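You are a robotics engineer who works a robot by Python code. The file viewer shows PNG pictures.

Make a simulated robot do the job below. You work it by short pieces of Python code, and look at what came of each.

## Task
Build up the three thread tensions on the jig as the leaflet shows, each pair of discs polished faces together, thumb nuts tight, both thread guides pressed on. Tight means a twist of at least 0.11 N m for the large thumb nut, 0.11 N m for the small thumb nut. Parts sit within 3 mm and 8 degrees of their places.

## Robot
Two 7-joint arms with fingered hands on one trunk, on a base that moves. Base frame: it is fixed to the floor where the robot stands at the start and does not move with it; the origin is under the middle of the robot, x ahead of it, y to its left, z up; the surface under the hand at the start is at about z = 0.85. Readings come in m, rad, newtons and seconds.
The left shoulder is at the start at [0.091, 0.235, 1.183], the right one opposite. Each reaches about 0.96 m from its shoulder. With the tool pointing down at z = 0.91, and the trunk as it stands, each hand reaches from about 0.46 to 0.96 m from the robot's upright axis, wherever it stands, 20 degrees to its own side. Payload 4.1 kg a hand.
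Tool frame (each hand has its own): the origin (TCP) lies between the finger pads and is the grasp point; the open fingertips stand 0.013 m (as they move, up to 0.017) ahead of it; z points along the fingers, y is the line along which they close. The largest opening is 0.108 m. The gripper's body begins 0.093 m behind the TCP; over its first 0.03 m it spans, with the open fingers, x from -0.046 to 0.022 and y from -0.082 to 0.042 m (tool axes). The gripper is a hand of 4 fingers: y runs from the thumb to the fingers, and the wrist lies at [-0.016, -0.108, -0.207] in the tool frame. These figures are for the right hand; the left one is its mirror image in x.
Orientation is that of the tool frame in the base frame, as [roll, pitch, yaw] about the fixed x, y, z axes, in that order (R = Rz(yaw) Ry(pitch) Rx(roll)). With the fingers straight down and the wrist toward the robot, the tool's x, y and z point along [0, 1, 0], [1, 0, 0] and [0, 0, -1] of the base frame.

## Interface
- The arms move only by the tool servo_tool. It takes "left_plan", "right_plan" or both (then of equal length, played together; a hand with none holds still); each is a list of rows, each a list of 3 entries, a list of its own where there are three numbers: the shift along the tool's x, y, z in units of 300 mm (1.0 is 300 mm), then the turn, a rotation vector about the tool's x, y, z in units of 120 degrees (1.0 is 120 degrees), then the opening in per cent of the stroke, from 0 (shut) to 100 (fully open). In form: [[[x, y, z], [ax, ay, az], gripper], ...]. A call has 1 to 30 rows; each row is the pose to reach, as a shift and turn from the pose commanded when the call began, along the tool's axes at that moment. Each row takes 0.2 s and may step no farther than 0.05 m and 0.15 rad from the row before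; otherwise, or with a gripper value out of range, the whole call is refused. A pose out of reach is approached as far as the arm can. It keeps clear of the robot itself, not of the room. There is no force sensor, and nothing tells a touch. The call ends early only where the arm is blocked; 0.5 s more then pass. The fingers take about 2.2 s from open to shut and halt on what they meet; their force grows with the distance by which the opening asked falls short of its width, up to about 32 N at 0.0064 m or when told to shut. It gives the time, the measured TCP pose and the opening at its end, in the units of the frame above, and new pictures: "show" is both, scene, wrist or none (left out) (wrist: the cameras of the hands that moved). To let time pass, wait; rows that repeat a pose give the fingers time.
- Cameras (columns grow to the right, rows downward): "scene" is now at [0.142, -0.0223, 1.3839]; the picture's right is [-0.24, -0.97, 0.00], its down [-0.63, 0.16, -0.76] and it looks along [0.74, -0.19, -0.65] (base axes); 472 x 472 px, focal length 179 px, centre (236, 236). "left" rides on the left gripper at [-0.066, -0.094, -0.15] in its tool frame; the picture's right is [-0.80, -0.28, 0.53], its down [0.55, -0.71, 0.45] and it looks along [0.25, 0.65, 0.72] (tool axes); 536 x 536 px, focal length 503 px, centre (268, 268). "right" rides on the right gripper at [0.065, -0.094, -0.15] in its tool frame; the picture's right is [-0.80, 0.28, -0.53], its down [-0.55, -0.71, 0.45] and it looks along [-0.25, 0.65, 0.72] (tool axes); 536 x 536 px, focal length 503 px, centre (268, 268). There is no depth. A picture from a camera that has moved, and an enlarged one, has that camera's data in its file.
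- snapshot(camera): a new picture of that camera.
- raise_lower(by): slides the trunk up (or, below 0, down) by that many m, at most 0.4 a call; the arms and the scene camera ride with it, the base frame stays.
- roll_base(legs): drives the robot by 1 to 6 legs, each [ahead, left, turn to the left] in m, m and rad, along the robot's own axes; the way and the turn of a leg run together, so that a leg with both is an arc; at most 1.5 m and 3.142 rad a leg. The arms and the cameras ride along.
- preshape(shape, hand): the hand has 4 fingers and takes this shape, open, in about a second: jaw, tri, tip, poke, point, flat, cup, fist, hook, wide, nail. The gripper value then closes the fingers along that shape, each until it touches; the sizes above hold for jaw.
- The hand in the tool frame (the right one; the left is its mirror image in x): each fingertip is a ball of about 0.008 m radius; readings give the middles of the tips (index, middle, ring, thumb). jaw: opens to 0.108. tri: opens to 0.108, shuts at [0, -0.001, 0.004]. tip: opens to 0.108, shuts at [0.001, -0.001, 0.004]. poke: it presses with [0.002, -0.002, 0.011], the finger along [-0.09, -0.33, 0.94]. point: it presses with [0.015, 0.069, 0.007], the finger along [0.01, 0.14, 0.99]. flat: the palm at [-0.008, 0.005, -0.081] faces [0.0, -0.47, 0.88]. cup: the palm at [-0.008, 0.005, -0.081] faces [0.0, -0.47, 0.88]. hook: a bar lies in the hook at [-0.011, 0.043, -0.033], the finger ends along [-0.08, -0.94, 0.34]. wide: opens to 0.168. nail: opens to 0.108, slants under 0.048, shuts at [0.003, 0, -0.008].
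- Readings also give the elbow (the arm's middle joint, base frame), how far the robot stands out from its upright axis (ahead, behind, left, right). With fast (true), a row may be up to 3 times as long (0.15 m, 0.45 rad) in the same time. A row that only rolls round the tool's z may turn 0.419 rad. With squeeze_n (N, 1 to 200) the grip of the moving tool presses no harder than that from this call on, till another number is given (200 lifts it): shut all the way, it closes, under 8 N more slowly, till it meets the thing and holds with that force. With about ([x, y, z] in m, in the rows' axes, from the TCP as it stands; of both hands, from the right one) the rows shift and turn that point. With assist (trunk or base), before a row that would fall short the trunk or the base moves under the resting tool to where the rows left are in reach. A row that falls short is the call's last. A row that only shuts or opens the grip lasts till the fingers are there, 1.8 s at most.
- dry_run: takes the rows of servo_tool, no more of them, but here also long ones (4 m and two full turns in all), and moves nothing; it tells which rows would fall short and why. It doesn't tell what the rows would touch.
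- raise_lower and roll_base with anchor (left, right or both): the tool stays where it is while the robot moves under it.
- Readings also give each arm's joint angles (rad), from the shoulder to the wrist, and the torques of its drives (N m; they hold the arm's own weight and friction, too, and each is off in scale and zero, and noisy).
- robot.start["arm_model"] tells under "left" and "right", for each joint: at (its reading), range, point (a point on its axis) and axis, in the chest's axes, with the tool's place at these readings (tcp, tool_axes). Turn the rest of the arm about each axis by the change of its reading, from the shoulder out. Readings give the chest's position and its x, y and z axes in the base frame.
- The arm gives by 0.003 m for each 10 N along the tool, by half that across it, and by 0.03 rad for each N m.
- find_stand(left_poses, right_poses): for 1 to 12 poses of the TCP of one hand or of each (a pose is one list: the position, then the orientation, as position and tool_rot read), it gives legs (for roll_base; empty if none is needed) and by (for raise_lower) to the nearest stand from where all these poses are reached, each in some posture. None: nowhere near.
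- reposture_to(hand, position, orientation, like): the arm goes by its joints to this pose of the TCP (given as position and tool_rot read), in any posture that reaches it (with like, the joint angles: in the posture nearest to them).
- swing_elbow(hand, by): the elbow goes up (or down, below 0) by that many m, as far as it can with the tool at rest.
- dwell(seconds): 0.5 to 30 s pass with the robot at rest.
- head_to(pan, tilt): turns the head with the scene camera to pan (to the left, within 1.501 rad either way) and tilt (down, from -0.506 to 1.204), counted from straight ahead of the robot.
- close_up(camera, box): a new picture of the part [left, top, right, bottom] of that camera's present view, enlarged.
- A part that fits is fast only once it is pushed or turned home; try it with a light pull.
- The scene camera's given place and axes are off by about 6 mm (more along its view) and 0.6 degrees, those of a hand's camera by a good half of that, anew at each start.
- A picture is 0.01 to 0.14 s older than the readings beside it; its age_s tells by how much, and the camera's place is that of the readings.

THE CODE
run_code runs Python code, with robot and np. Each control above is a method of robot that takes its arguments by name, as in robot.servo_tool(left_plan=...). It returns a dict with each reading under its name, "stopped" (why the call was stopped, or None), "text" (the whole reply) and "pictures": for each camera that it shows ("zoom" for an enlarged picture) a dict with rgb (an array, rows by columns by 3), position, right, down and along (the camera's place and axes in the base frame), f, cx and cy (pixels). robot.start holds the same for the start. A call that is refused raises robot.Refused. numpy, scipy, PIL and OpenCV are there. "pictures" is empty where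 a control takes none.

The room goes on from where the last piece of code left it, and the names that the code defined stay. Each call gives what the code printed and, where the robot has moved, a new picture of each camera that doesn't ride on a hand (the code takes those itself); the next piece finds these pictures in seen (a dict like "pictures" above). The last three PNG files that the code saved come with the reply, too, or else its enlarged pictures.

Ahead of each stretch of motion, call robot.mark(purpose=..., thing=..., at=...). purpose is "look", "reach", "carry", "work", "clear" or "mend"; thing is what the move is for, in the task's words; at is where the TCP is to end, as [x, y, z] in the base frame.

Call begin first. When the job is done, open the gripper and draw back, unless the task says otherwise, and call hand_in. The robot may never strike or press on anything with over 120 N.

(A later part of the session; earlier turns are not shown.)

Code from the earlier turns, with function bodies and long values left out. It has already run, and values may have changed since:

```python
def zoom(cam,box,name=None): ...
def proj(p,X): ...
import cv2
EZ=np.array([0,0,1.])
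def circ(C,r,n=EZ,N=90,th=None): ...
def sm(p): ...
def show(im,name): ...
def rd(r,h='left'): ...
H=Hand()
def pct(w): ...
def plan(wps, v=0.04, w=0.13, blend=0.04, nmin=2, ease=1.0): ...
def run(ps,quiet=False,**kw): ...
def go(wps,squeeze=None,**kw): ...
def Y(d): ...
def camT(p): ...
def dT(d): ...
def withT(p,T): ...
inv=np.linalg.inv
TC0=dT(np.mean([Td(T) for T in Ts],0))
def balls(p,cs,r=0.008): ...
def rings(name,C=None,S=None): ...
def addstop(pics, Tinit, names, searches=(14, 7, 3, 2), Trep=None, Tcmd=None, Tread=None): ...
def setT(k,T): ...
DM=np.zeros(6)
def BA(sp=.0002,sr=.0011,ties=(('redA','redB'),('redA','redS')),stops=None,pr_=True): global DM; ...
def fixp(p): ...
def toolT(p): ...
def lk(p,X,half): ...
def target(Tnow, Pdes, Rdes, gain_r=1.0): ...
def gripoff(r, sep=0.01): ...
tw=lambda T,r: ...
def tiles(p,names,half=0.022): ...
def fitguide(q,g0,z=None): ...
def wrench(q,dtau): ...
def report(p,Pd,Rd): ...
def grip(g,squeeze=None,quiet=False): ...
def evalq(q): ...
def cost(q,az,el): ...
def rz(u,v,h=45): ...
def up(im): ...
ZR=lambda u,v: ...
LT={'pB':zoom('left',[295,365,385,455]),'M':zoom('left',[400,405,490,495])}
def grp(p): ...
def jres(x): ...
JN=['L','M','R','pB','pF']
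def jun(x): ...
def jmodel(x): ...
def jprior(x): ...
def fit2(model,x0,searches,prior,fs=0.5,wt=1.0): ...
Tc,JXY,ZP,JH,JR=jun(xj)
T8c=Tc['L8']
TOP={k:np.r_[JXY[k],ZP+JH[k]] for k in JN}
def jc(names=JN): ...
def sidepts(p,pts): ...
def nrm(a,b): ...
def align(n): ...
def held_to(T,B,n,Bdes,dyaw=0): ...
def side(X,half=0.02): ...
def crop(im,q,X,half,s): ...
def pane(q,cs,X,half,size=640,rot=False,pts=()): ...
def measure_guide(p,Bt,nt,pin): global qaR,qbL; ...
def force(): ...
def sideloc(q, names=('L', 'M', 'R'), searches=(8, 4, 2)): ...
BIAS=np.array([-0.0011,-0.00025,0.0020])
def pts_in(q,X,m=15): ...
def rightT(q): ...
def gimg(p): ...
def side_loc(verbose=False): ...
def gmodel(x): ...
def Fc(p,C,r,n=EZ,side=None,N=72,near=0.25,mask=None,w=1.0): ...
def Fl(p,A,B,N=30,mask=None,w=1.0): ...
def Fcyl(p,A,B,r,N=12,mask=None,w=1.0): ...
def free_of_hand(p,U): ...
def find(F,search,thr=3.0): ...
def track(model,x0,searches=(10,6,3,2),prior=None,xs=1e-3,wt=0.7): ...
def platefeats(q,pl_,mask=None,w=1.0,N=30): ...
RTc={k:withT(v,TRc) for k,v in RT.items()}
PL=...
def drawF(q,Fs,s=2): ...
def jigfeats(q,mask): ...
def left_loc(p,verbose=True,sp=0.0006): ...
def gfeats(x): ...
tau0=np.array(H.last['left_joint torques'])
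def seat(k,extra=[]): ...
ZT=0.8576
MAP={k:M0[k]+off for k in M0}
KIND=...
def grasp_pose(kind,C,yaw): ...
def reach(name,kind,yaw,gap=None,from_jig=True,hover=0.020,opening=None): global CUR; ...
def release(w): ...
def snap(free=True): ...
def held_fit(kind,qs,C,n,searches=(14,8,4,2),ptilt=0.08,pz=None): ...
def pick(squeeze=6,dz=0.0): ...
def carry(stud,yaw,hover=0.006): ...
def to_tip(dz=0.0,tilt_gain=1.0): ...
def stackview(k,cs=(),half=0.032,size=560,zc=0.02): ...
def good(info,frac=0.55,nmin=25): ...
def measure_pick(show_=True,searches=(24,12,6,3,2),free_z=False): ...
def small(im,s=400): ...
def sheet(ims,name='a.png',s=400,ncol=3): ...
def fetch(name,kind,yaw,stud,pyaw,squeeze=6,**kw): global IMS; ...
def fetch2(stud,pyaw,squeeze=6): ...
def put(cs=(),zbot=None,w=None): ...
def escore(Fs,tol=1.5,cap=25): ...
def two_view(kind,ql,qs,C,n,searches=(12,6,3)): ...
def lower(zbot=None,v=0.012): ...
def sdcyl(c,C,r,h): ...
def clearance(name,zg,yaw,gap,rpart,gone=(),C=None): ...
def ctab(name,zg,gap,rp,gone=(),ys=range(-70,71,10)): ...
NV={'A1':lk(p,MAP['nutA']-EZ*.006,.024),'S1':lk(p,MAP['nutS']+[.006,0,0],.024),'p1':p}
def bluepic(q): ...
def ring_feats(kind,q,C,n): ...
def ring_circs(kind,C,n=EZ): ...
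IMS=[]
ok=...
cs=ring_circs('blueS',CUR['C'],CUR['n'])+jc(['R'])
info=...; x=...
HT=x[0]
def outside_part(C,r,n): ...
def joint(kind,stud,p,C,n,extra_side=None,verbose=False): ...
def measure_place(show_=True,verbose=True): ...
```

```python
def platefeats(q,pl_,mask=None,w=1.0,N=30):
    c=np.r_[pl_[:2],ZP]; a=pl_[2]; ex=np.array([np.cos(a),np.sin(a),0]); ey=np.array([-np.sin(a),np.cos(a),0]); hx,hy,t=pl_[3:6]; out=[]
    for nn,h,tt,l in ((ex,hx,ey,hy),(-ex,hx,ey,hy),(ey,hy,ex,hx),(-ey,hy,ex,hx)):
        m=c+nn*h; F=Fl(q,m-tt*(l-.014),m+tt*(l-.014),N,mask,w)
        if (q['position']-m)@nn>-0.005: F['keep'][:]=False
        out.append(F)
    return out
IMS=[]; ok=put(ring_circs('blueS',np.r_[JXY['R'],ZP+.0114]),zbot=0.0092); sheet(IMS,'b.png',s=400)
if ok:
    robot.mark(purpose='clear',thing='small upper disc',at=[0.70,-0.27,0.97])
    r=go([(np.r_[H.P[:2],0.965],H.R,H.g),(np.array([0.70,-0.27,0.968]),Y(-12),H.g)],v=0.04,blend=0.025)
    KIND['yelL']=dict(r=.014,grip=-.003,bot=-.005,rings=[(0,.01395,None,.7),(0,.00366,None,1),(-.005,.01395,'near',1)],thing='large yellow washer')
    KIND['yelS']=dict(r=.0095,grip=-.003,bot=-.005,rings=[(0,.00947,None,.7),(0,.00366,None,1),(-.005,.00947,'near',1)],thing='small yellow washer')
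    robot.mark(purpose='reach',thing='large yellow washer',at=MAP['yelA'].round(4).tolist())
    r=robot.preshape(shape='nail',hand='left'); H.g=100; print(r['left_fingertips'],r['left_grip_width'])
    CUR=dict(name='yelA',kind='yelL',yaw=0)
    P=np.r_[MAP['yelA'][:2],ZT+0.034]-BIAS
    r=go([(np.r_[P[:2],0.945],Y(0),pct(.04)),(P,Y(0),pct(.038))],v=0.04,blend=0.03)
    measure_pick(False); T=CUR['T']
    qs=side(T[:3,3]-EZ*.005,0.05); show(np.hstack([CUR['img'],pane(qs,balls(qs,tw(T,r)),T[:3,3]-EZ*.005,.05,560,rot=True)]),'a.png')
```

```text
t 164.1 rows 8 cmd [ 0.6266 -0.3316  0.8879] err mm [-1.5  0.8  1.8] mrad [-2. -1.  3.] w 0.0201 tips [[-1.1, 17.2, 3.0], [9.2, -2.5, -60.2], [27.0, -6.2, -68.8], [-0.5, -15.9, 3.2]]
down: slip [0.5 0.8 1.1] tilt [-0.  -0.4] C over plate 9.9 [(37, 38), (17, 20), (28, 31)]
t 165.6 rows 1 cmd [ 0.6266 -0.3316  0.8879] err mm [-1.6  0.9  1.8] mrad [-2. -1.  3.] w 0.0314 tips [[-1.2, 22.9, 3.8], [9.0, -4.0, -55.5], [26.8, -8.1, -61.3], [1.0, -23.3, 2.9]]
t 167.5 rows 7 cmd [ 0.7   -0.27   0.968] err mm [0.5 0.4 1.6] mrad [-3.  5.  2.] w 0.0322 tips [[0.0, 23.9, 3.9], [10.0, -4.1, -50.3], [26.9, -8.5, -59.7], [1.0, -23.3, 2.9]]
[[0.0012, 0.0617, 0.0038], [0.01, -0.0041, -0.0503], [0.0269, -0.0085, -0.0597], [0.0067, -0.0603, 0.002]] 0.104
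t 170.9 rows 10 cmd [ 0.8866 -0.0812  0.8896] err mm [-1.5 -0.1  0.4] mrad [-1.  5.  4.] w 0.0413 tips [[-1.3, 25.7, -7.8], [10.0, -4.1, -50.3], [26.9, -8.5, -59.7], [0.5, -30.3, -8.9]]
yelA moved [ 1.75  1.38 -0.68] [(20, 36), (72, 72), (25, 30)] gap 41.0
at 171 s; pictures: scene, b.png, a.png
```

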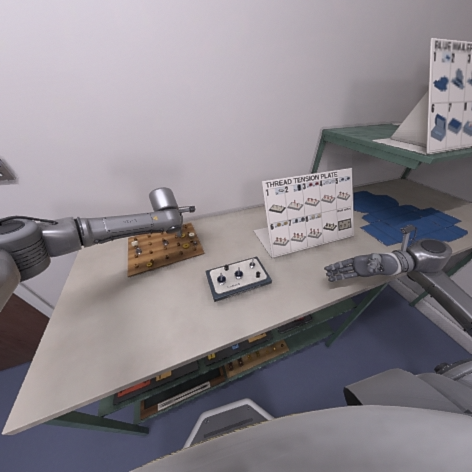

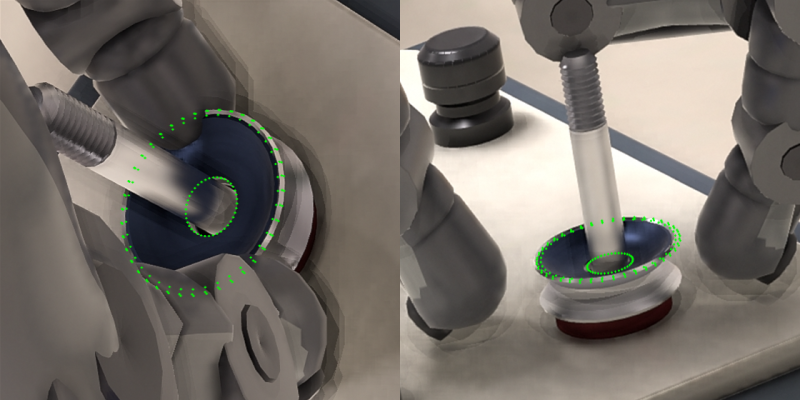

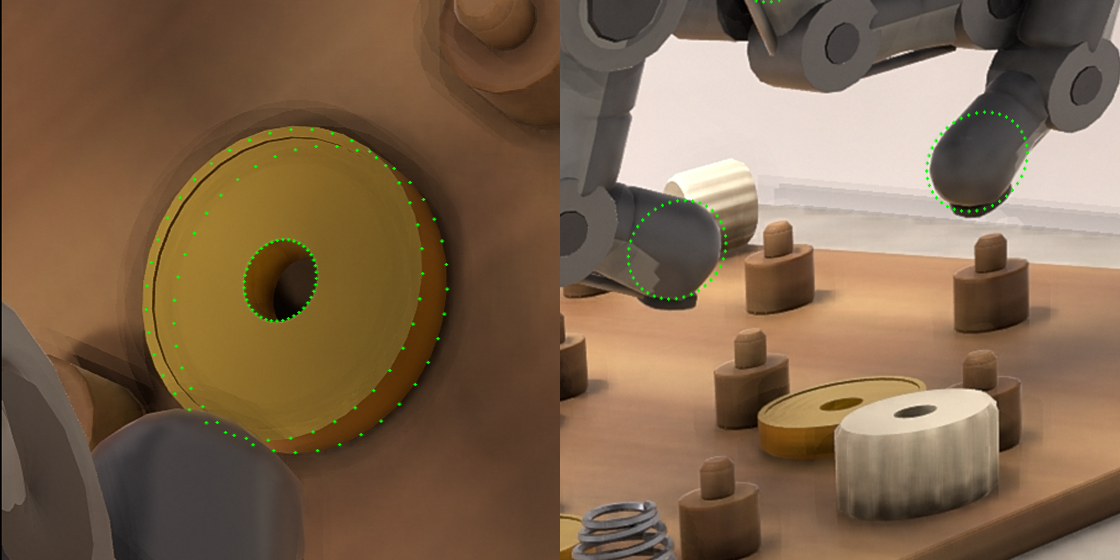

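```python
NP_=np.array([-0.0004,-0.0015,0.0])
def nail_pick(yaw,squeeze=5,zt=0.8577,w=None):
    kind=CUR['kind']; C=CUR['C']; T=CUR['T']; CUR['yaw']=yaw
    Pd=np.r_[C[:2],zt]-Y(yaw)@(NP_+[.0004,.0006,0]); P,R=target(T,Pd,Y(yaw),gain_r=0.0)
    global tau0; tau0=np.array(H.last['left_joint torques'])
    r=go([(np.r_[P[:2],0.55*H.P[2]+0.45*P[2]],R,H.g),(P,R,H.g)],v=0.012,blend=0.004)
    e=rd(r)[0]-H.P-BIAS; print('F',force())
    qs=side(C,0.045); CUR['imgs']=pane(qs,[],C+EZ*.005,.04,560,rot=True)
    if r['stopped'] or e[2]>0.0035: print('NOT DOWN',e); return False
    r=grip(0,squeeze=squeeze)
    p=snap(); T=toolT(p); q=lk(p,C,0.026)
    C2,n,info=held_fit(kind,[q],C,EZ)
    CUR.update(Ct=(inv(T)@np.r_[C2,1])[:3],nt=T[:3,:3].T@n)
    print('held in tool',(CUR['Ct']*1000).round(1),'tilt',np.degrees(n[:2]).round(1),info)
    CUR['img']=pane(q,ring_circs(kind,C2,n),C2,0.025,560); return True
ok=nail_pick(10)
qs=side(CUR['C'],0.045); sheet([CUR['imgs'],CUR['img'],pane(qs,[],CUR['C']+EZ*.005,.04,560,rot=True)],s=536)
```

```text
t 172.2 rows 5 cmd [ 0.8893 -0.0794  0.8561] err mm [-2.1  0.2  2.3] mrad [-2.  0. -0.] w 0.0393 tips [[-1.3, 25.7, -7.8], [9.3, -3.6, -50.8], [27.0, -8.1, -58.7], [0.5, -27.8, -8.8]]
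F [-1.7 -0.2  4.7]
t 173.1 rows 1 cmd [ 0.8893 -0.0794  0.8561] err mm [-0.2  0.4  2.9] mrad [-3. -1. -0.] w 0.0224 tips [[-2.3, 20.2, -8.0], [9.3, -3.6, -50.8], [27.0, -8.1, -58.7], [0.0, -19.0, -9.4]]
held in tool [-0.5 -1.4 -4. ] tilt [-5.1  0.8] [(12, 27), (11, 31), (6, 10)]
at 173 s; pictures: scene, a.png
```

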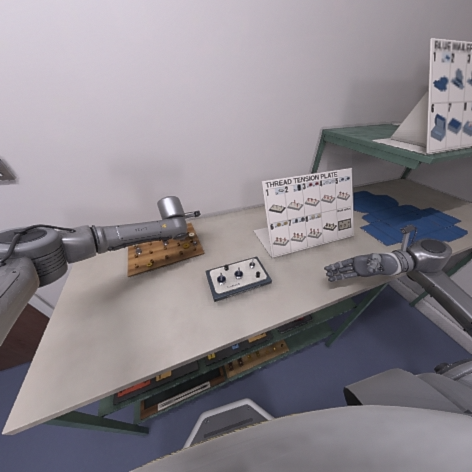

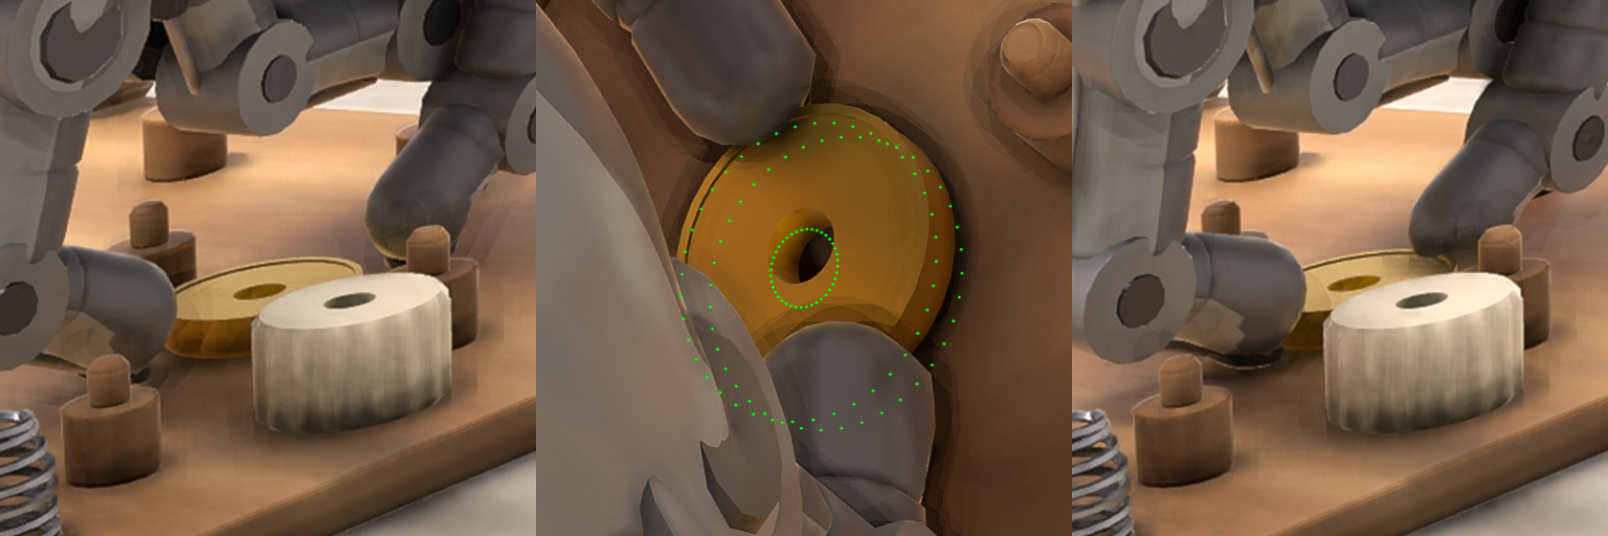

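```python
def grid_init(kind,q,C,n,rng_=0.004,st_=0.0005):
    a,b=q['right'],q['down']
    s,u,v=max((escore(ring_feats(kind,q,C+a*u+b*v,n),tol=3.5),u,v) for u in np.arange(-rng_,rng_+1e-9,st_) for v in np.arange(-rng_,rng_+1e-9,st_))
    D=a*u+b*v; d=C-q['position']; d/=np.linalg.norm(d)
    return C+D-d*(D[2]/d[2])
def held_now(C=None,n=None,searches=(8,4,2),rng_=0.004):
    kind=CUR['kind']; p=snap(); T=toolT(p)
    C=(T@np.r_[CUR['Ct'],1])[:3] if C is None else C; n=T[:3,:3]@CUR['nt'] if n is None else n
    q=lk(p,C,0.026); C=grid_init(kind,q,C,n,rng_); C2,n,info=held_fit(kind,[q],C,n,searches)
    CUR.update(Ct=(inv(T)@np.r_[C2,1])[:3],nt=T[:3,:3].T@n)
    print('held in tool',(CUR['Ct']*1000).round(1),'tilt',np.degrees(n[:2]).round(1),info)
    CUR['img']=pane(q,ring_circs(kind,C2,n),C2,0.025,560); return C2,n,info
held_now(CUR['C'],EZ); a=CUR['img']
robot.mark(purpose='carry',thing='large yellow washer',at=np.r_[JXY['L'],ZP+0.016].round(4).tolist())
r=run([(H.P+EZ*z,H.R,0) for z in (0.005,0.013,0.021,0.028)])
C,n,info=held_now()
qs=side(C,0.04); sheet([a,CUR['img'],pane(qs,[],C+EZ*.005,.035,560,rot=True)],s=536)
```

```text
held in tool [-0.6  1.4 -3.2] tilt [0.1 1. ] [(17, 35), (60, 72), (18, 19)]
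t 174.6 rows 4 cmd [ 0.8893 -0.0794  0.8841] err mm [-3.3  1.5  1.8] mrad [-2.  2. -0.] w 0.019 tips [[-1.7, 17.1, -7.0], [8.9, -2.7, -61.6], [26.9, -6.0, -68.8], [-0.7, -16.6, -8.9]]
held in tool [-1.5  1.3  0. ] tilt [  2.2 -10.8] [(19, 34), (65, 72), (6, 16)]
at 175 s; pictures: scene, a.png
```

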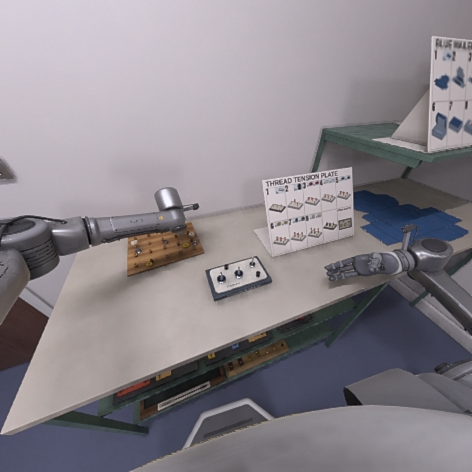

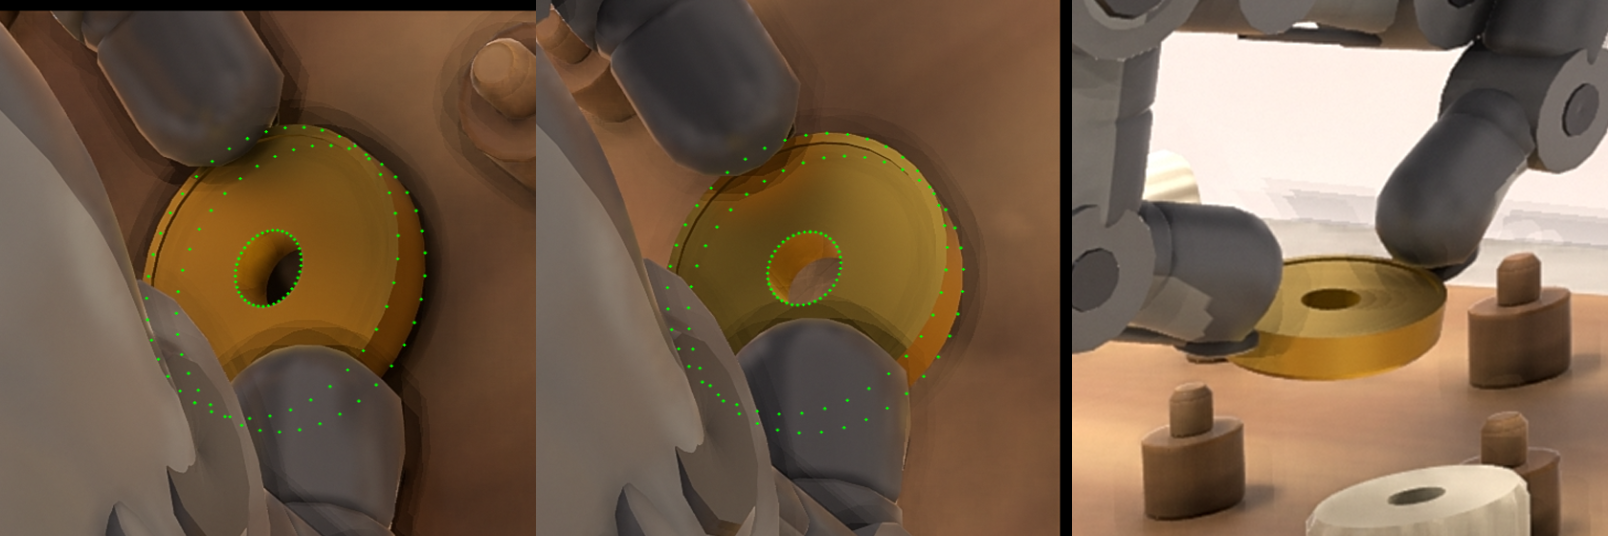

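```python
a=CUR['img']; r=robot.dwell(seconds=2.0); H.last=r; print(r['left_fingertips'],r['left_grip_width'])
C,n,info=held_now()
qs=side(C,0.025); sheet([a,CUR['img'],pane(qs,[],C,.025,560,rot=True)],s=536)
```

```text
[[-0.0017, 0.0171, -0.007], [0.0089, -0.0027, -0.0616], [0.0269, -0.0049, -0.0693], [-0.0012, -0.0174, -0.008]] 0.0172
held in tool [-1.7  0.8  0.2] tilt [ -0.1 -12.4] [(21, 38), (71, 72), (5, 14)]
at 177 s; pictures: scene, a.png
```

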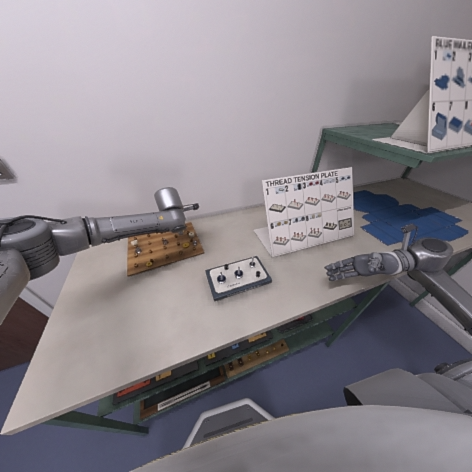

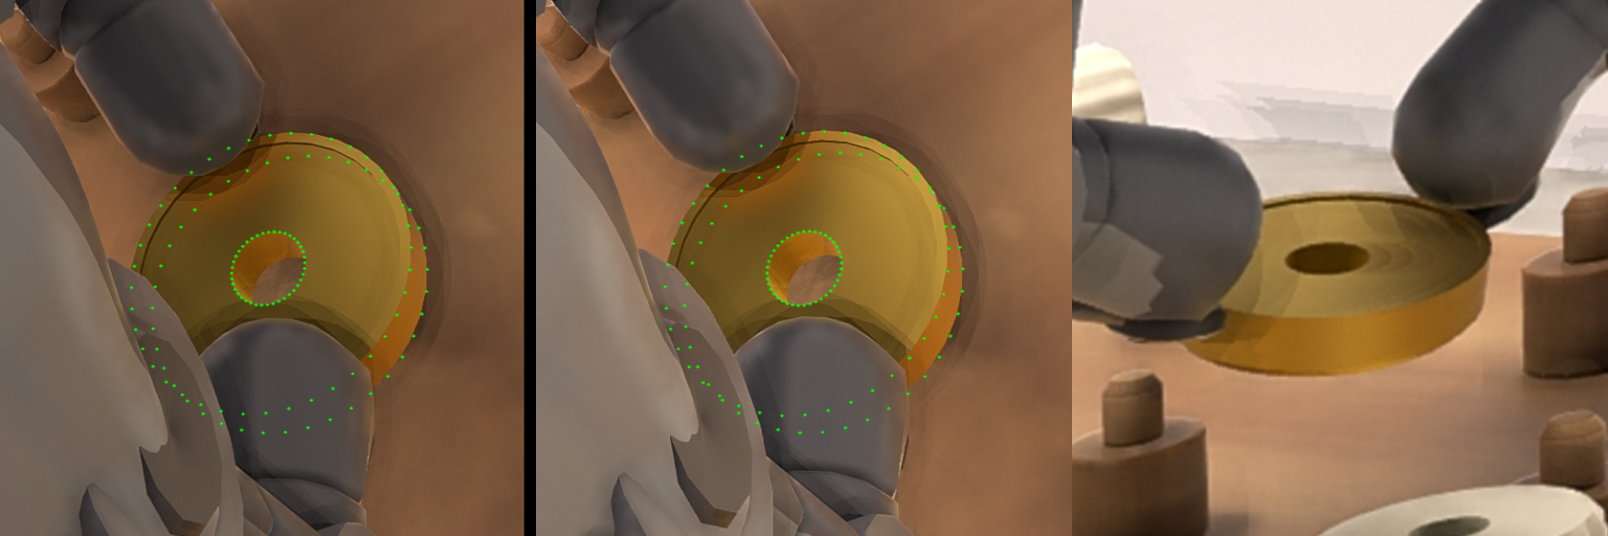

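```python
KIND['yelL'].update(bot=-.0046,rings=[(0.0005,.01395,None,.7),(0,.00366,None,1),(-.0046,.01395,'near',1)],wide=-.002)
KIND['yelS'].update(bot=-.0046,rings=[(0.0005,.00947,None,.7),(0,.00366,None,1),(-.0046,.00947,'near',1)],wide=-.002)
held_now(rng_=0.001)
def carry(stud,yaw,hover=0.006,lift=(0.003,0.010),level=True,v=0.045):
    g=KIND[CUR['kind']]; CUR.update(stud=stud,pyaw=yaw)
    R=Y(yaw)
    if level and abs(CUR['nt'][2])<np.cos(np.radians(2.5)): R=align(R@CUR['nt'])@R
    Pd=TOP[stud]+EZ*(hover-g['bot'])-R@CUR['Ct']; P=Pd-BIAS
    robot.mark(purpose='carry',thing=g['thing'],at=np.r_[Pd[:2],ZP+0.016].round(4).tolist())
    zt=max(0.962,P[2]+0.02)
    ps=[(H.P+EZ*z,H.R,0) for z in lift]
    P0=H.P.copy(); H.P=P0+EZ*(lift[-1] if lift else 0)
    ps+=plan([(np.r_[P0[:2],0.945],H.R,0),(np.r_[P[:2],zt],R,0),(P,R,0)],v=v,blend=0.03); H.P=P0
    return run(ps)
r=carry('L',-20,hover=0.008,lift=(),v=0.035)
held_now(rng_=0.002); measure_place()
```

```text
held in tool [-1.8  0.6 -0.1] tilt [  1.7 -12. ] [(41, 45), (72, 72), (13, 16)]
t 179.9 rows 14 cmd [ 0.5892 -0.2102  0.9319] err mm [-2.   2.9  1.9] mrad [-3. -2.  4.] w 0.0172 tips [[-1.7, 17.1, -7.0], [8.9, -2.7, -61.6], [26.9, -4.9, -69.3], [-1.2, -17.4, -8.0]]
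held in tool [-1.8  0.8  0.7] tilt [-2.5 -5.6] [(36, 45), (72, 72), (13, 14)]
scan t,u 1.3 -0.2 [(22, 24), (9, 10), (19, 22), (9, 10), (1, 4), (7, 7), (1, 1), (2, 4), (14, 14), (17, 17)]
tool-cmd-bias [-0.8 -0.2  0.4] slip [-0.3 -0.5 -0.8] B-top [-1.05  0.12  8.46] tilt [-2.  -5.9] [(30, 44), (72, 72), (6, 14), (59, 66), (72, 72), (12, 29), (22, 24), (9, 10), (19, 21), (9, 10), (1, 3), (7, 7), (2, 2), (4, 4), (14, 14), (17, 17)]
at 180 s; pictures: scene, a.png
```

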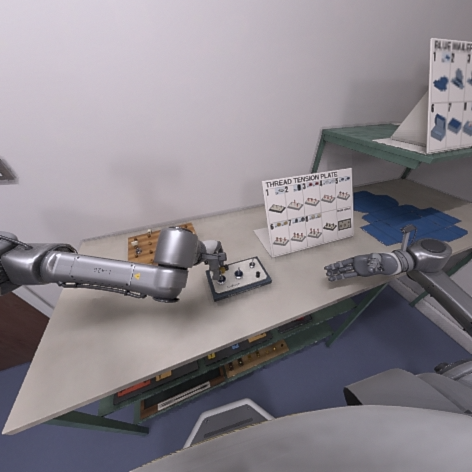

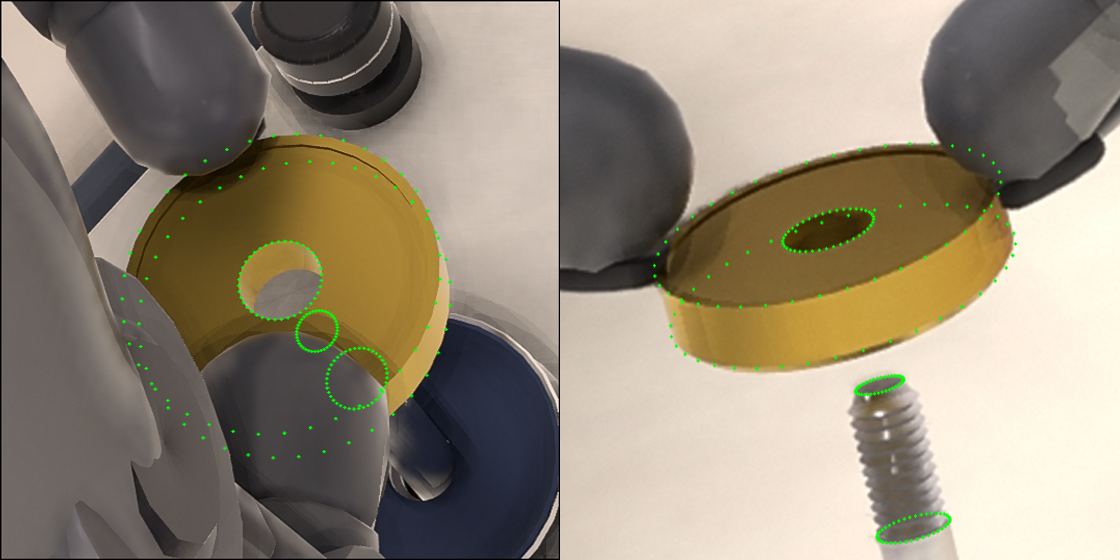

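```python
IMS=[]; ok=lower(zbot=0.0135); IMS.append(CUR['img']); IMS.append(stackview('L',ring_circs('yelL',np.r_[JXY['L'],ZP+.016])))
sheet(IMS,s=536); print(ok)
```

```text
t 182.0 rows 8 cmd [ 0.5904 -0.2099  0.8923] err mm [0.1 0.7 2.6] mrad [-2.  1.  3.] w 0.0175 tips [[-1.7, 17.1, -7.0], [8.9, -2.7, -61.6], [26.9, -4.9, -69.3], [-1.2, -17.4, -8.0]]
down: slip [ 0.2  0.  -0.1] tilt [3.  4.9] C over plate 17.9 [(42, 48), (50, 57), (15, 16)]
True
at 182 s; pictures: scene, a.png
```

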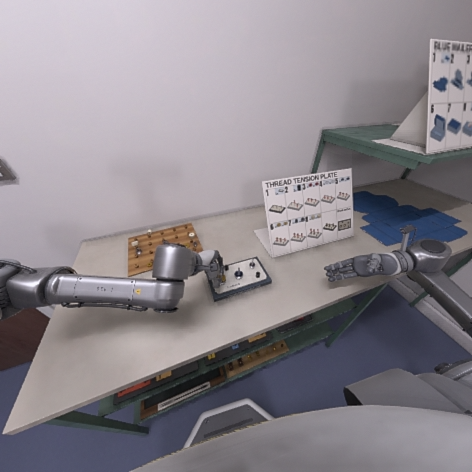

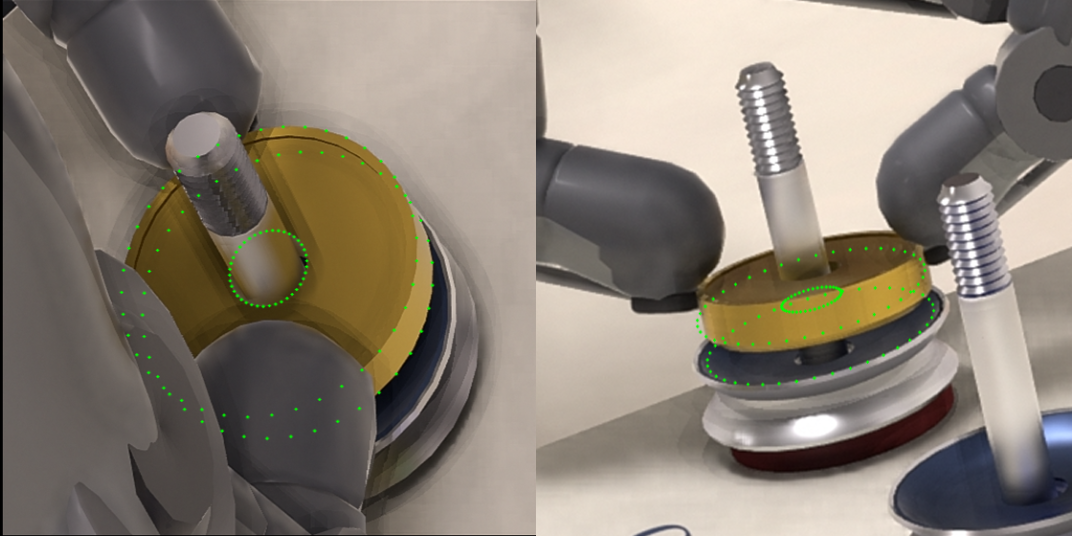

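```python
r=release(0.038); a=stackview('L',ring_circs('yelL',np.r_[JXY['L'],ZP+.016]))
def nail_reach(name,kind,yaw,gap):
    global CUR
    CUR=dict(name=name,kind=kind,yaw=yaw)
    robot.mark(purpose='reach',thing=KIND[kind]['thing'],at=np.r_[MAP[name][:2],ZT].round(4).tolist())
    P=np.r_[MAP[name][:2],ZT+0.028]-Y(yaw)@NP_-BIAS
    return go([(np.r_[H.P[:2],0.957],H.R,H.g),(np.r_[P[:2],0.94],Y(yaw),pct(gap)),(P,Y(yaw),pct(gap))],v=0.045,blend=0.03)
MAP['yelB']+=np.array([.001,.001,-.0007]); MAP['yelS']+=np.array([.001,.001,-.0007])
r=nail_reach('yelB','yelL',10,0.038); print(measure_pick(False))
p=CUR['p']; NV['B1']=lk(p,MAP['nutB']-EZ*.006,.022); NV['sS']=lk(p,MAP['sprS']-EZ*.01,.02)
sheet([a,CUR['img'],np.asarray(NV['B1']['rgb']),np.asarray(NV['sS']['rgb'])],ncol=4)
```

```text
t 183.4 rows 1 cmd [ 0.5904 -0.2099  0.8923] err mm [0.2 0.6 2.7] mrad [-2.  1.  3.] w 0.0372 tips [[-1.0, 25.7, -6.9], [9.2, -4.0, -50.9], [26.8, -7.5, -60.0], [1.1, -27.8, -9.9]]
t 186.0 rows 11 cmd [ 0.8157 -0.0954  0.8836] err mm [-1.1 -0.7  1.9] mrad [-7. -2. -2.] w 0.037 tips [[-1.0, 25.7, -6.9], [9.2, -4.0, -50.9], [26.8, -7.5, -60.0], [1.1, -27.8, -9.9]]
yelB moved [-0.78 -0.26  0.67] [(57, 58), (72, 72), (28, 28)] gap 38.5
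True
at 186 s; pictures: scene, a.png
```

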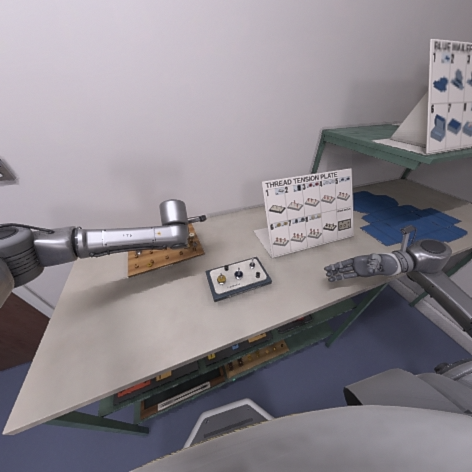

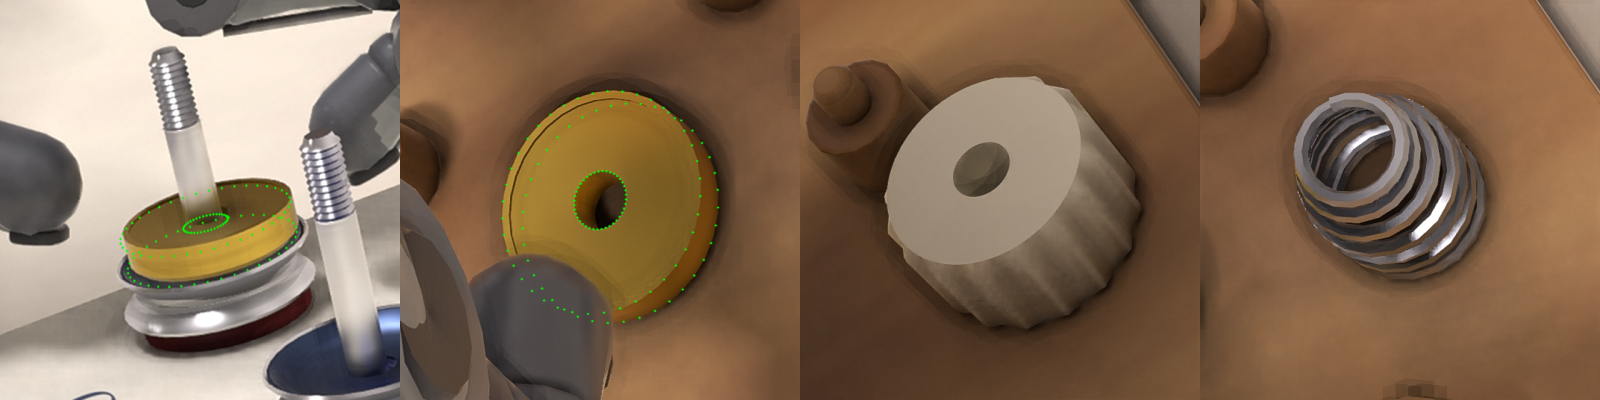

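```python
NP_=np.array([0.0002,-0.0003,0.0])
def nail_pick(yaw,squeeze=5,zt=0.8580):
    kind=CUR['kind']; C=CUR['C']; T=CUR['T']; CUR['yaw']=yaw
    Pd=np.r_[C[:2],zt]-Y(yaw)@(NP_+[.0004,.0006,0]); P,R=target(T,Pd,Y(yaw),gain_r=0.0)
    global tau0; tau0=np.array(H.last['left_joint torques'])
    r=go([(np.r_[P[:2],0.55*H.P[2]+0.45*P[2]],R,H.g),(P,R,H.g)],v=0.012,blend=0.004)
    e=rd(r)[0]-H.P-BIAS; print('F',force())
    if r['stopped'] or e[2]>0.0035: print('NOT DOWN',e); return False
    r=grip(0,squeeze=squeeze)
    C2,n,info=held_now(C,EZ); return good(info)
IMS=[]; ok=nail_pick(10); IMS.append(CUR['img'])
if ok:
    robot.mark(purpose='carry',thing='large yellow washer',at=np.r_[JXY['M'],ZP+0.016].round(4).tolist())
    r=run([(H.P+EZ*z,H.R,0) for z in (0.005,0.013,0.021,0.028)])
    CUR['Ct']=CUR['Ct']+[0,0,0.003]
    C,n,info=held_now(); IMS.append(CUR['img']); qs=side(C,0.03); IMS.append(pane(qs,[],C,.025,560,rot=True))
sheet(IMS,s=480)
```

```text
t 187.5 rows 5 cmd [ 0.8134 -0.0967  0.8559] err mm [-1.2 -0.2  2.4] mrad [-4. -4.  1.] w 0.0375 tips [[-1.1, 26.6, -8.1], [9.2, -4.0, -50.9], [26.8, -7.5, -60.0], [1.1, -27.8, -9.9]]
F [1.9 0.1 2.3]
t 188.2 rows 1 cmd [ 0.8134 -0.0967  0.8559] err mm [-0.6  1.1  2.1] mrad [-5. -2.  1.] w 0.0245 tips [[-2.4, 21.4, -6.4], [9.2, -4.0, -50.9], [26.8, -7.5, -60.0], [0.0, -20.2, -8.2]]
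held in tool [ 0.   0.4 -3.5] tilt [-0.1  0.1] [(40, 47), (72, 72), (18, 18)]
t 189.5 rows 4 cmd [ 0.8134 -0.0967  0.8839] err mm [-1.2  0.   2.1] mrad [-3.  0. -0.] w 0.0184 tips [[-2.1, 17.7, -7.6], [9.0, -2.7, -61.2], [27.4, -6.8, -68.6], [-0.5, -17.1, -8.7]]
held in tool [-0.6  0.4 -0.4] tilt [  1.  -12.7] [(37, 42), (70, 72), (15, 15)]
at 190 s; pictures: scene, a.png
```

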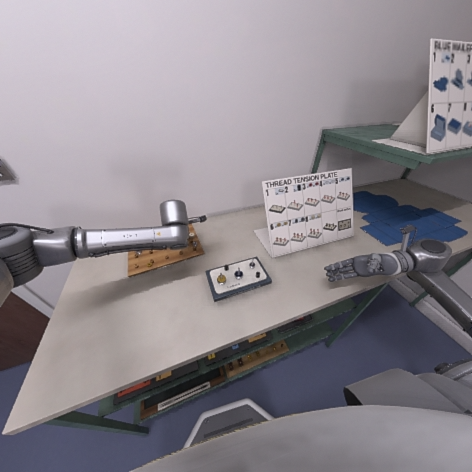

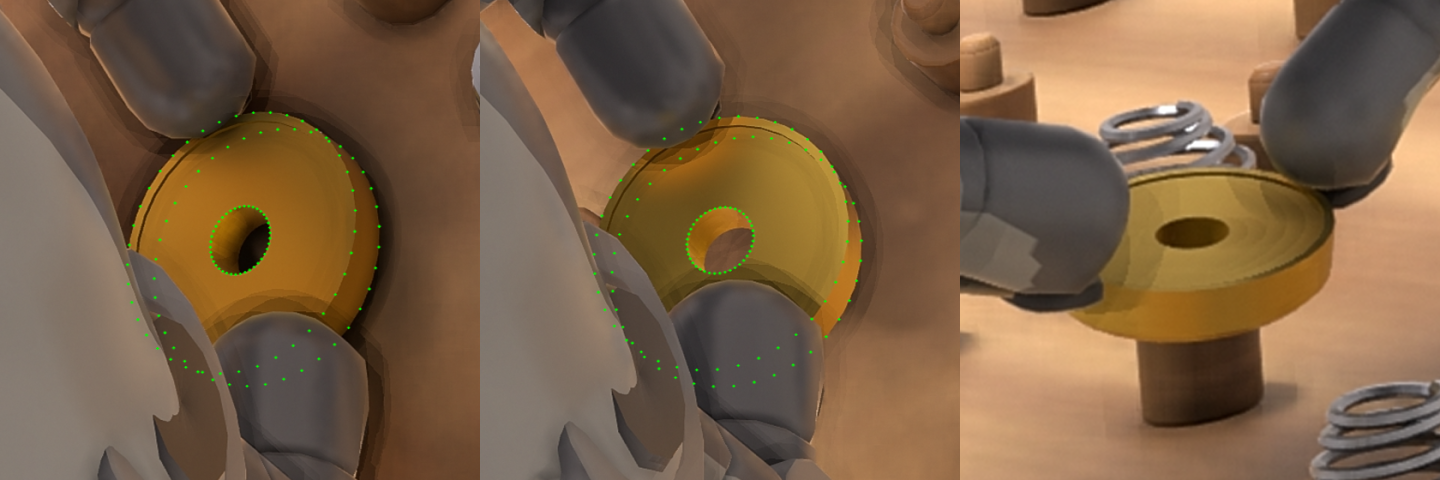

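```python
r=carry('M',-20,hover=0.008,lift=(),v=0.04)
held_now(rng_=0.002); measure_place()
```

```text
t 192.8 rows 11 cmd [ 0.5957 -0.2728  0.9319] err mm [-1.2  1.1  2.2] mrad [-1.  5.  1.] w 0.0193 tips [[-1.6, 18.4, -6.7], [8.9, -3.4, -61.8], [27.0, -6.3, -68.7], [-0.5, -17.1, -8.7]]
held in tool [-0.6  0.7 -0.1] tilt [-0.5 -3.8] [(36, 44), (72, 72), (13, 14)]
scan t,u 1.3 1.0 [(1, 4), (5, 8), (4, 8), (4, 9), (0, 2), (7, 7), (11, 11), (18, 18)]
tool-cmd-bias [0.8 0.6 0.8] slip [-0.3 -0.5 -0.8] B-top [0.56 0.75 9.46] tilt [ 0.3 -4.4] [(32, 46), (72, 72), (8, 14), (54, 62), (72, 72), (20, 28), (24, 24), (9, 10), (20, 21), (10, 10), (2, 3), (4, 7), (2, 2), (12, 12), (5, 5), (18, 18), (0, 2)]
at 193 s; pictures: scene, a.png
```

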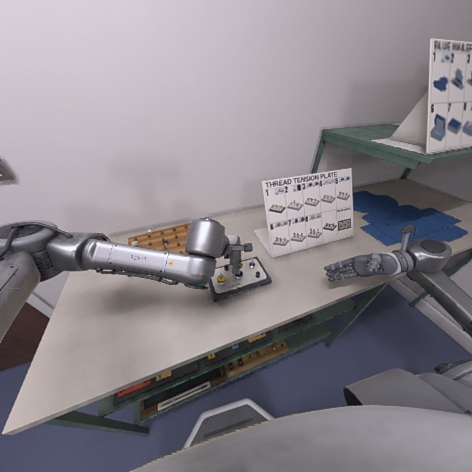

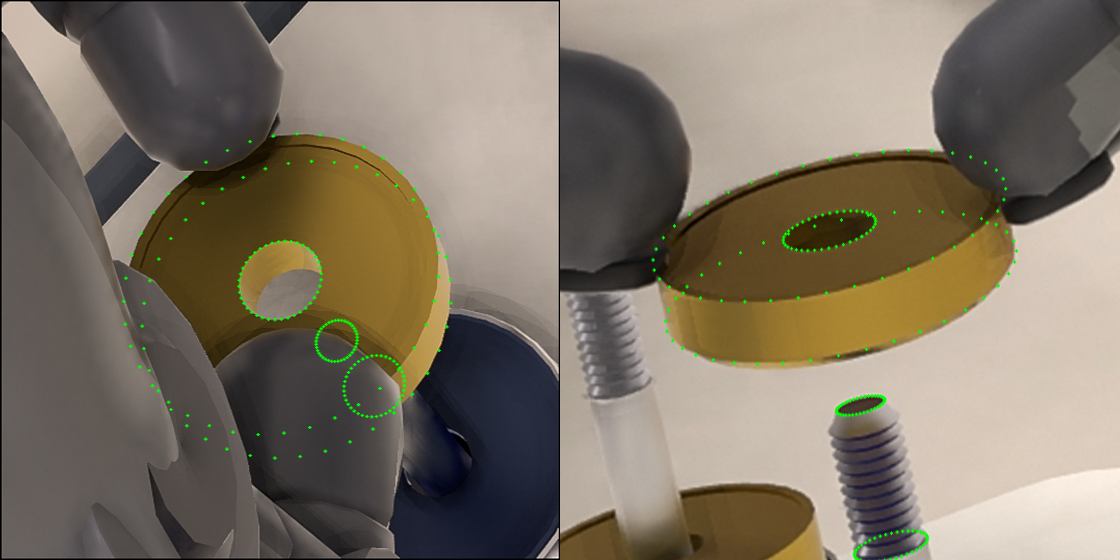

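```python
CUR['n']=nrm(CUR['n'][0]*.6,CUR['n'][1]*.6)
IMS=[]; ok=put(ring_circs('yelL',np.r_[JXY['M'],ZP+.0166]),zbot=0.0135,w=0.037)
if ok:
    r=nail_reach('yelS','yelS',58,0.029); print(measure_pick(False)); IMS.append(CUR['img'])
    T=CUR['T']; qs=side(T[:3,3],0.05); IMS.append(pane(qs,[],T[:3,3]-EZ*.005,.05,560,rot=True))
sheet(IMS,ncol=4)
```

```text
t 194.7 rows 8 cmd [ 0.5951 -0.2734  0.8913] err mm [-0.   1.8  1.8] mrad [-2. -2. -2.] w 0.0193 tips [[-1.6, 18.4, -6.7], [8.9, -3.4, -61.8], [27.0, -6.3, -68.7], [-0.5, -17.1, -8.7]]
down: slip [0.3 0.3 0.7] tilt [-1.  -3.1] C over plate 16.6 [(38, 49), (52, 55), (11, 14)]
t 196.2 rows 1 cmd [ 0.5951 -0.2734  0.8913] err mm [0.1 1.9 2. ] mrad [-2. -2.  0.] w 0.0369 tips [[-0.5, 26.3, -6.7], [8.8, -4.2, -51.7], [27.3, -8.3, -60.3], [1.0, -27.3, -8.8]]
t 199.9 rows 16 cmd [0.7411 0.0447 0.8836] err mm [-0.5 -0.1  0.6] mrad [-1.  4.  3.] w 0.0306 tips [[-0.8, 23.0, -7.8], [8.8, -4.2, -51.7], [27.3, -8.3, -60.3], [-0.5, -23.3, -8.5]]
yelS moved [-0.23 -0.67  1.18] [(51, 54), (71, 72), (23, 24)] gap 31.3
True
at 200 s; pictures: scene, a.png
```

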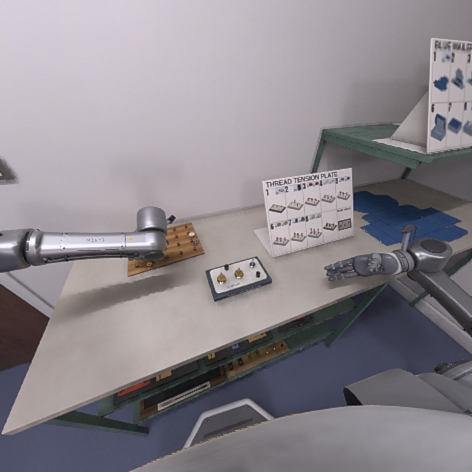

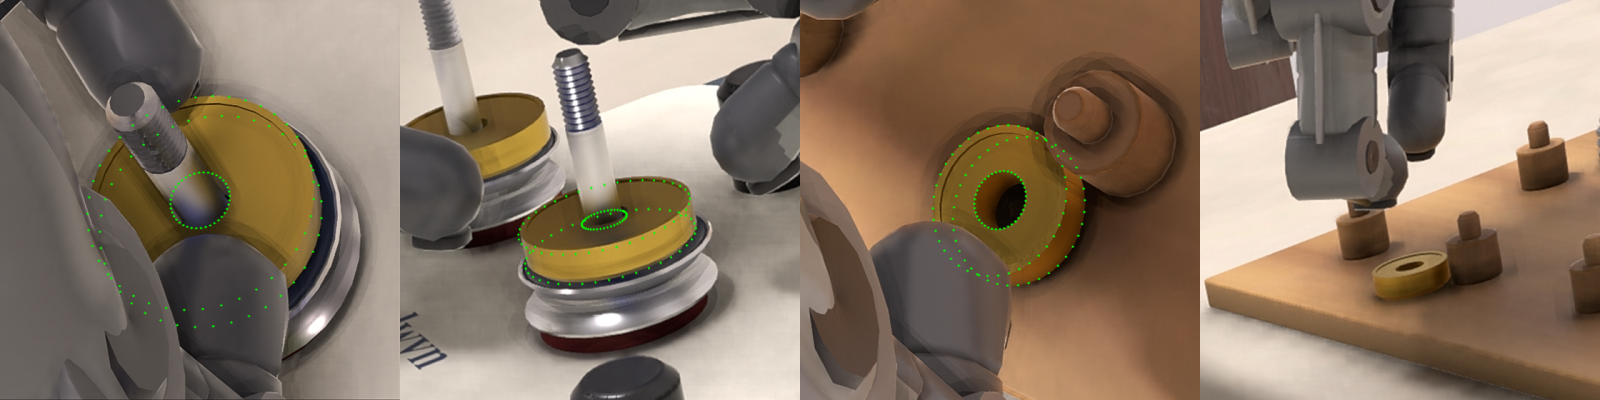

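```python
NP_=np.array([-0.0002,-0.0003,0.0])
IMS=[]; ok=nail_pick(58,zt=0.8585); IMS.append(CUR['img'])
if ok:
    robot.mark(purpose='carry',thing='small yellow washer',at=np.r_[JXY['R'],ZP+0.016].round(4).tolist())
    r=run([(H.P+EZ*z,H.R,0) for z in (0.005,0.013,0.021,0.028)])
    CUR['Ct']=CUR['Ct']+[0,0,0.003]
    C,n,info=held_now(); IMS.append(CUR['img']); qs=side(C,0.03); IMS.append(pane(qs,[],C,.025,560,rot=True))
sheet(IMS,s=480)
```

```text
t 201.1 rows 5 cmd [0.7402 0.0436 0.8568] err mm [-0.5  0.5  2.9] mrad [1. 4. 1.] w 0.0305 tips [[-0.8, 23.0, -7.8], [8.8, -4.2, -51.7], [27.3, -8.3, -60.3], [-0.5, -23.3, -8.5]]
F [ 0.3 -0.2  1. ]
t 202.6 rows 1 cmd [0.7402 0.0436 0.8568] err mm [ 0.5 -0.5  1.9] mrad [2. 1. 1.] w 0.0127 tips [[-1.5, 13.2, -7.4], [8.6, -3.7, -56.6], [27.4, -8.3, -63.9], [-1.1, -15.1, -9.6]]
held in tool [ 0.8  0.8 -2.6] tilt [ 0.2 -0.2] [(24, 31), (51, 53), (8, 10)]
t 203.8 rows 4 cmd [0.7402 0.0436 0.8848] err mm [0.8 0.9 3.4] mrad [-0.  3.  1.] w 0.011 tips [[-1.5, 13.2, -7.4], [9.1, -3.8, -59.1], [26.3, -6.4, -67.2], [-1.2, -14.1, -8.3]]
held in tool [ 1.  1. -1.] tilt [1.2 3.6] [(32, 34), (50, 53), (13, 13)]
at 204 s; pictures: scene, a.png
```

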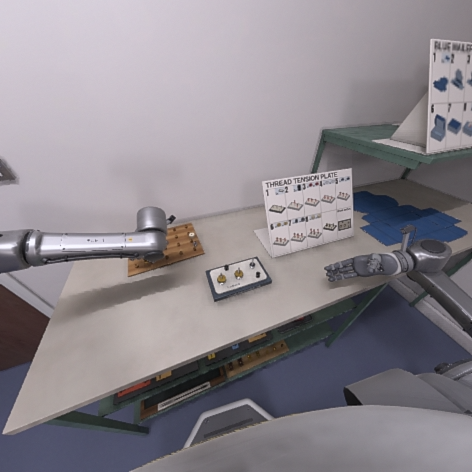

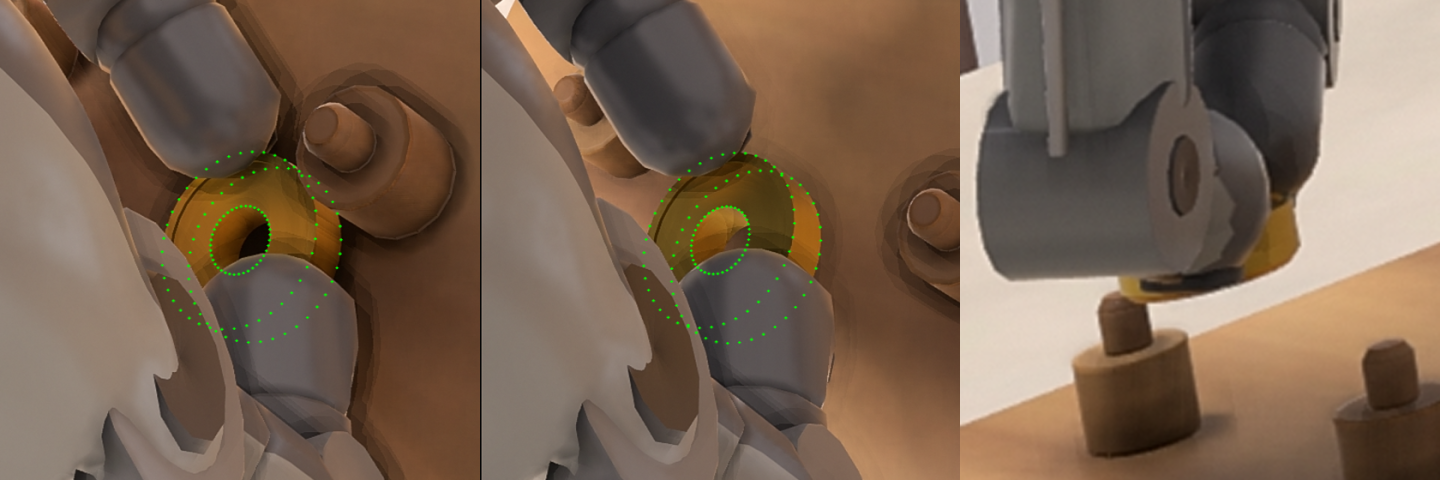

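```python
r=carry('R',-28,hover=0.008,lift=(),v=0.04)
held_now(rng_=0.002); measure_place()
```

```text
t 207.7 rows 17 cmd [ 0.6251 -0.3324  0.9313] err mm [-0.3  0.9  2.1] mrad [-0.  1.  0.] w 0.0096 tips [[-2.4, 14.6, -7.2], [9.1, -3.8, -59.1], [26.3, -6.4, -67.2], [-1.0, -14.3, -8.4]]
held in tool [ 0.7  1.1 -0.3] tilt [1.2 0.8] [(30, 32), (51, 57), (14, 14)]
scan t,u 1.8 0.0 [(15, 16), (13, 14), (10, 13), (0, 24), (2, 3)]
tool-cmd-bias [0.2 0.8 0.6] slip [-0.5 -0.9 -1.3] B-top [-1.04  0.31  9.14] tilt [1.5 1.6] [(28, 34), (48, 52), (10, 14), (25, 50), (72, 72), (23, 29), (15, 15), (13, 14), (10, 12), (0, 18), (3, 3)]
at 208 s; pictures: scene, a.png
```

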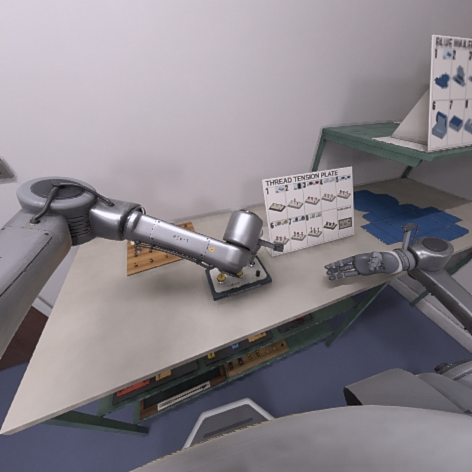

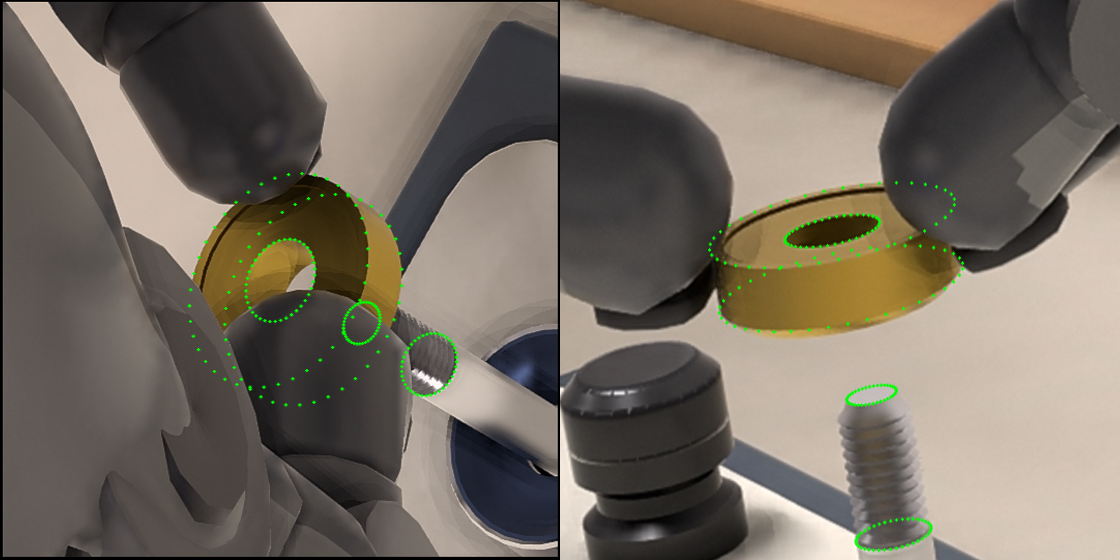

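```python
IMS=[]; ok=put(ring_circs('yelS',np.r_[JXY['R'],ZP+.0166]),zbot=0.0155,w=0.027); sheet(IMS,'b.png')
TS=side_loc(); ims=[]
for k in ('sprS','sprB','sprA'):
    C=np.r_[MAP[k][:2],ZT]; q=withT(side(C+EZ*.01,0.02),TS); NV[k+'side']=q
    rb=.0085 if k=='sprS' else .012
    ims.append(pane(q,[(C,rb),(C+EZ*.01,rb),(C+EZ*.02,.0055)],C+EZ*.01,.02,530,rot=True))
show(np.hstack(ims),'a.png')
```

```text
t 209.5 rows 7 cmd [ 0.626  -0.3328  0.893 ] err mm [ 0.2 -0.1  0.6] mrad [2. 0. 0.] w 0.0097 tips [[-3.1, 12.9, -6.4], [9.4, -3.5, -57.9], [26.7, -5.6, -65.9], [-1.0, -14.3, -8.4]]
down: slip [0.8 1.  2. ] tilt [-1.3 -1.4] C over plate 17.5 [(26, 32), (32, 42), (15, 15)]
t 210.8 rows 1 cmd [ 0.626  -0.3328  0.893 ] err mm [ 0.1 -0.1  0.9] mrad [2. 0. 0.] w 0.0273 tips [[-1.2, 22.2, -7.3], [10.8, -3.9, -52.0], [26.8, -7.4, -59.7], [0.6, -21.8, -8.0]]
at 211 s; pictures: scene, b.png, a.png
```

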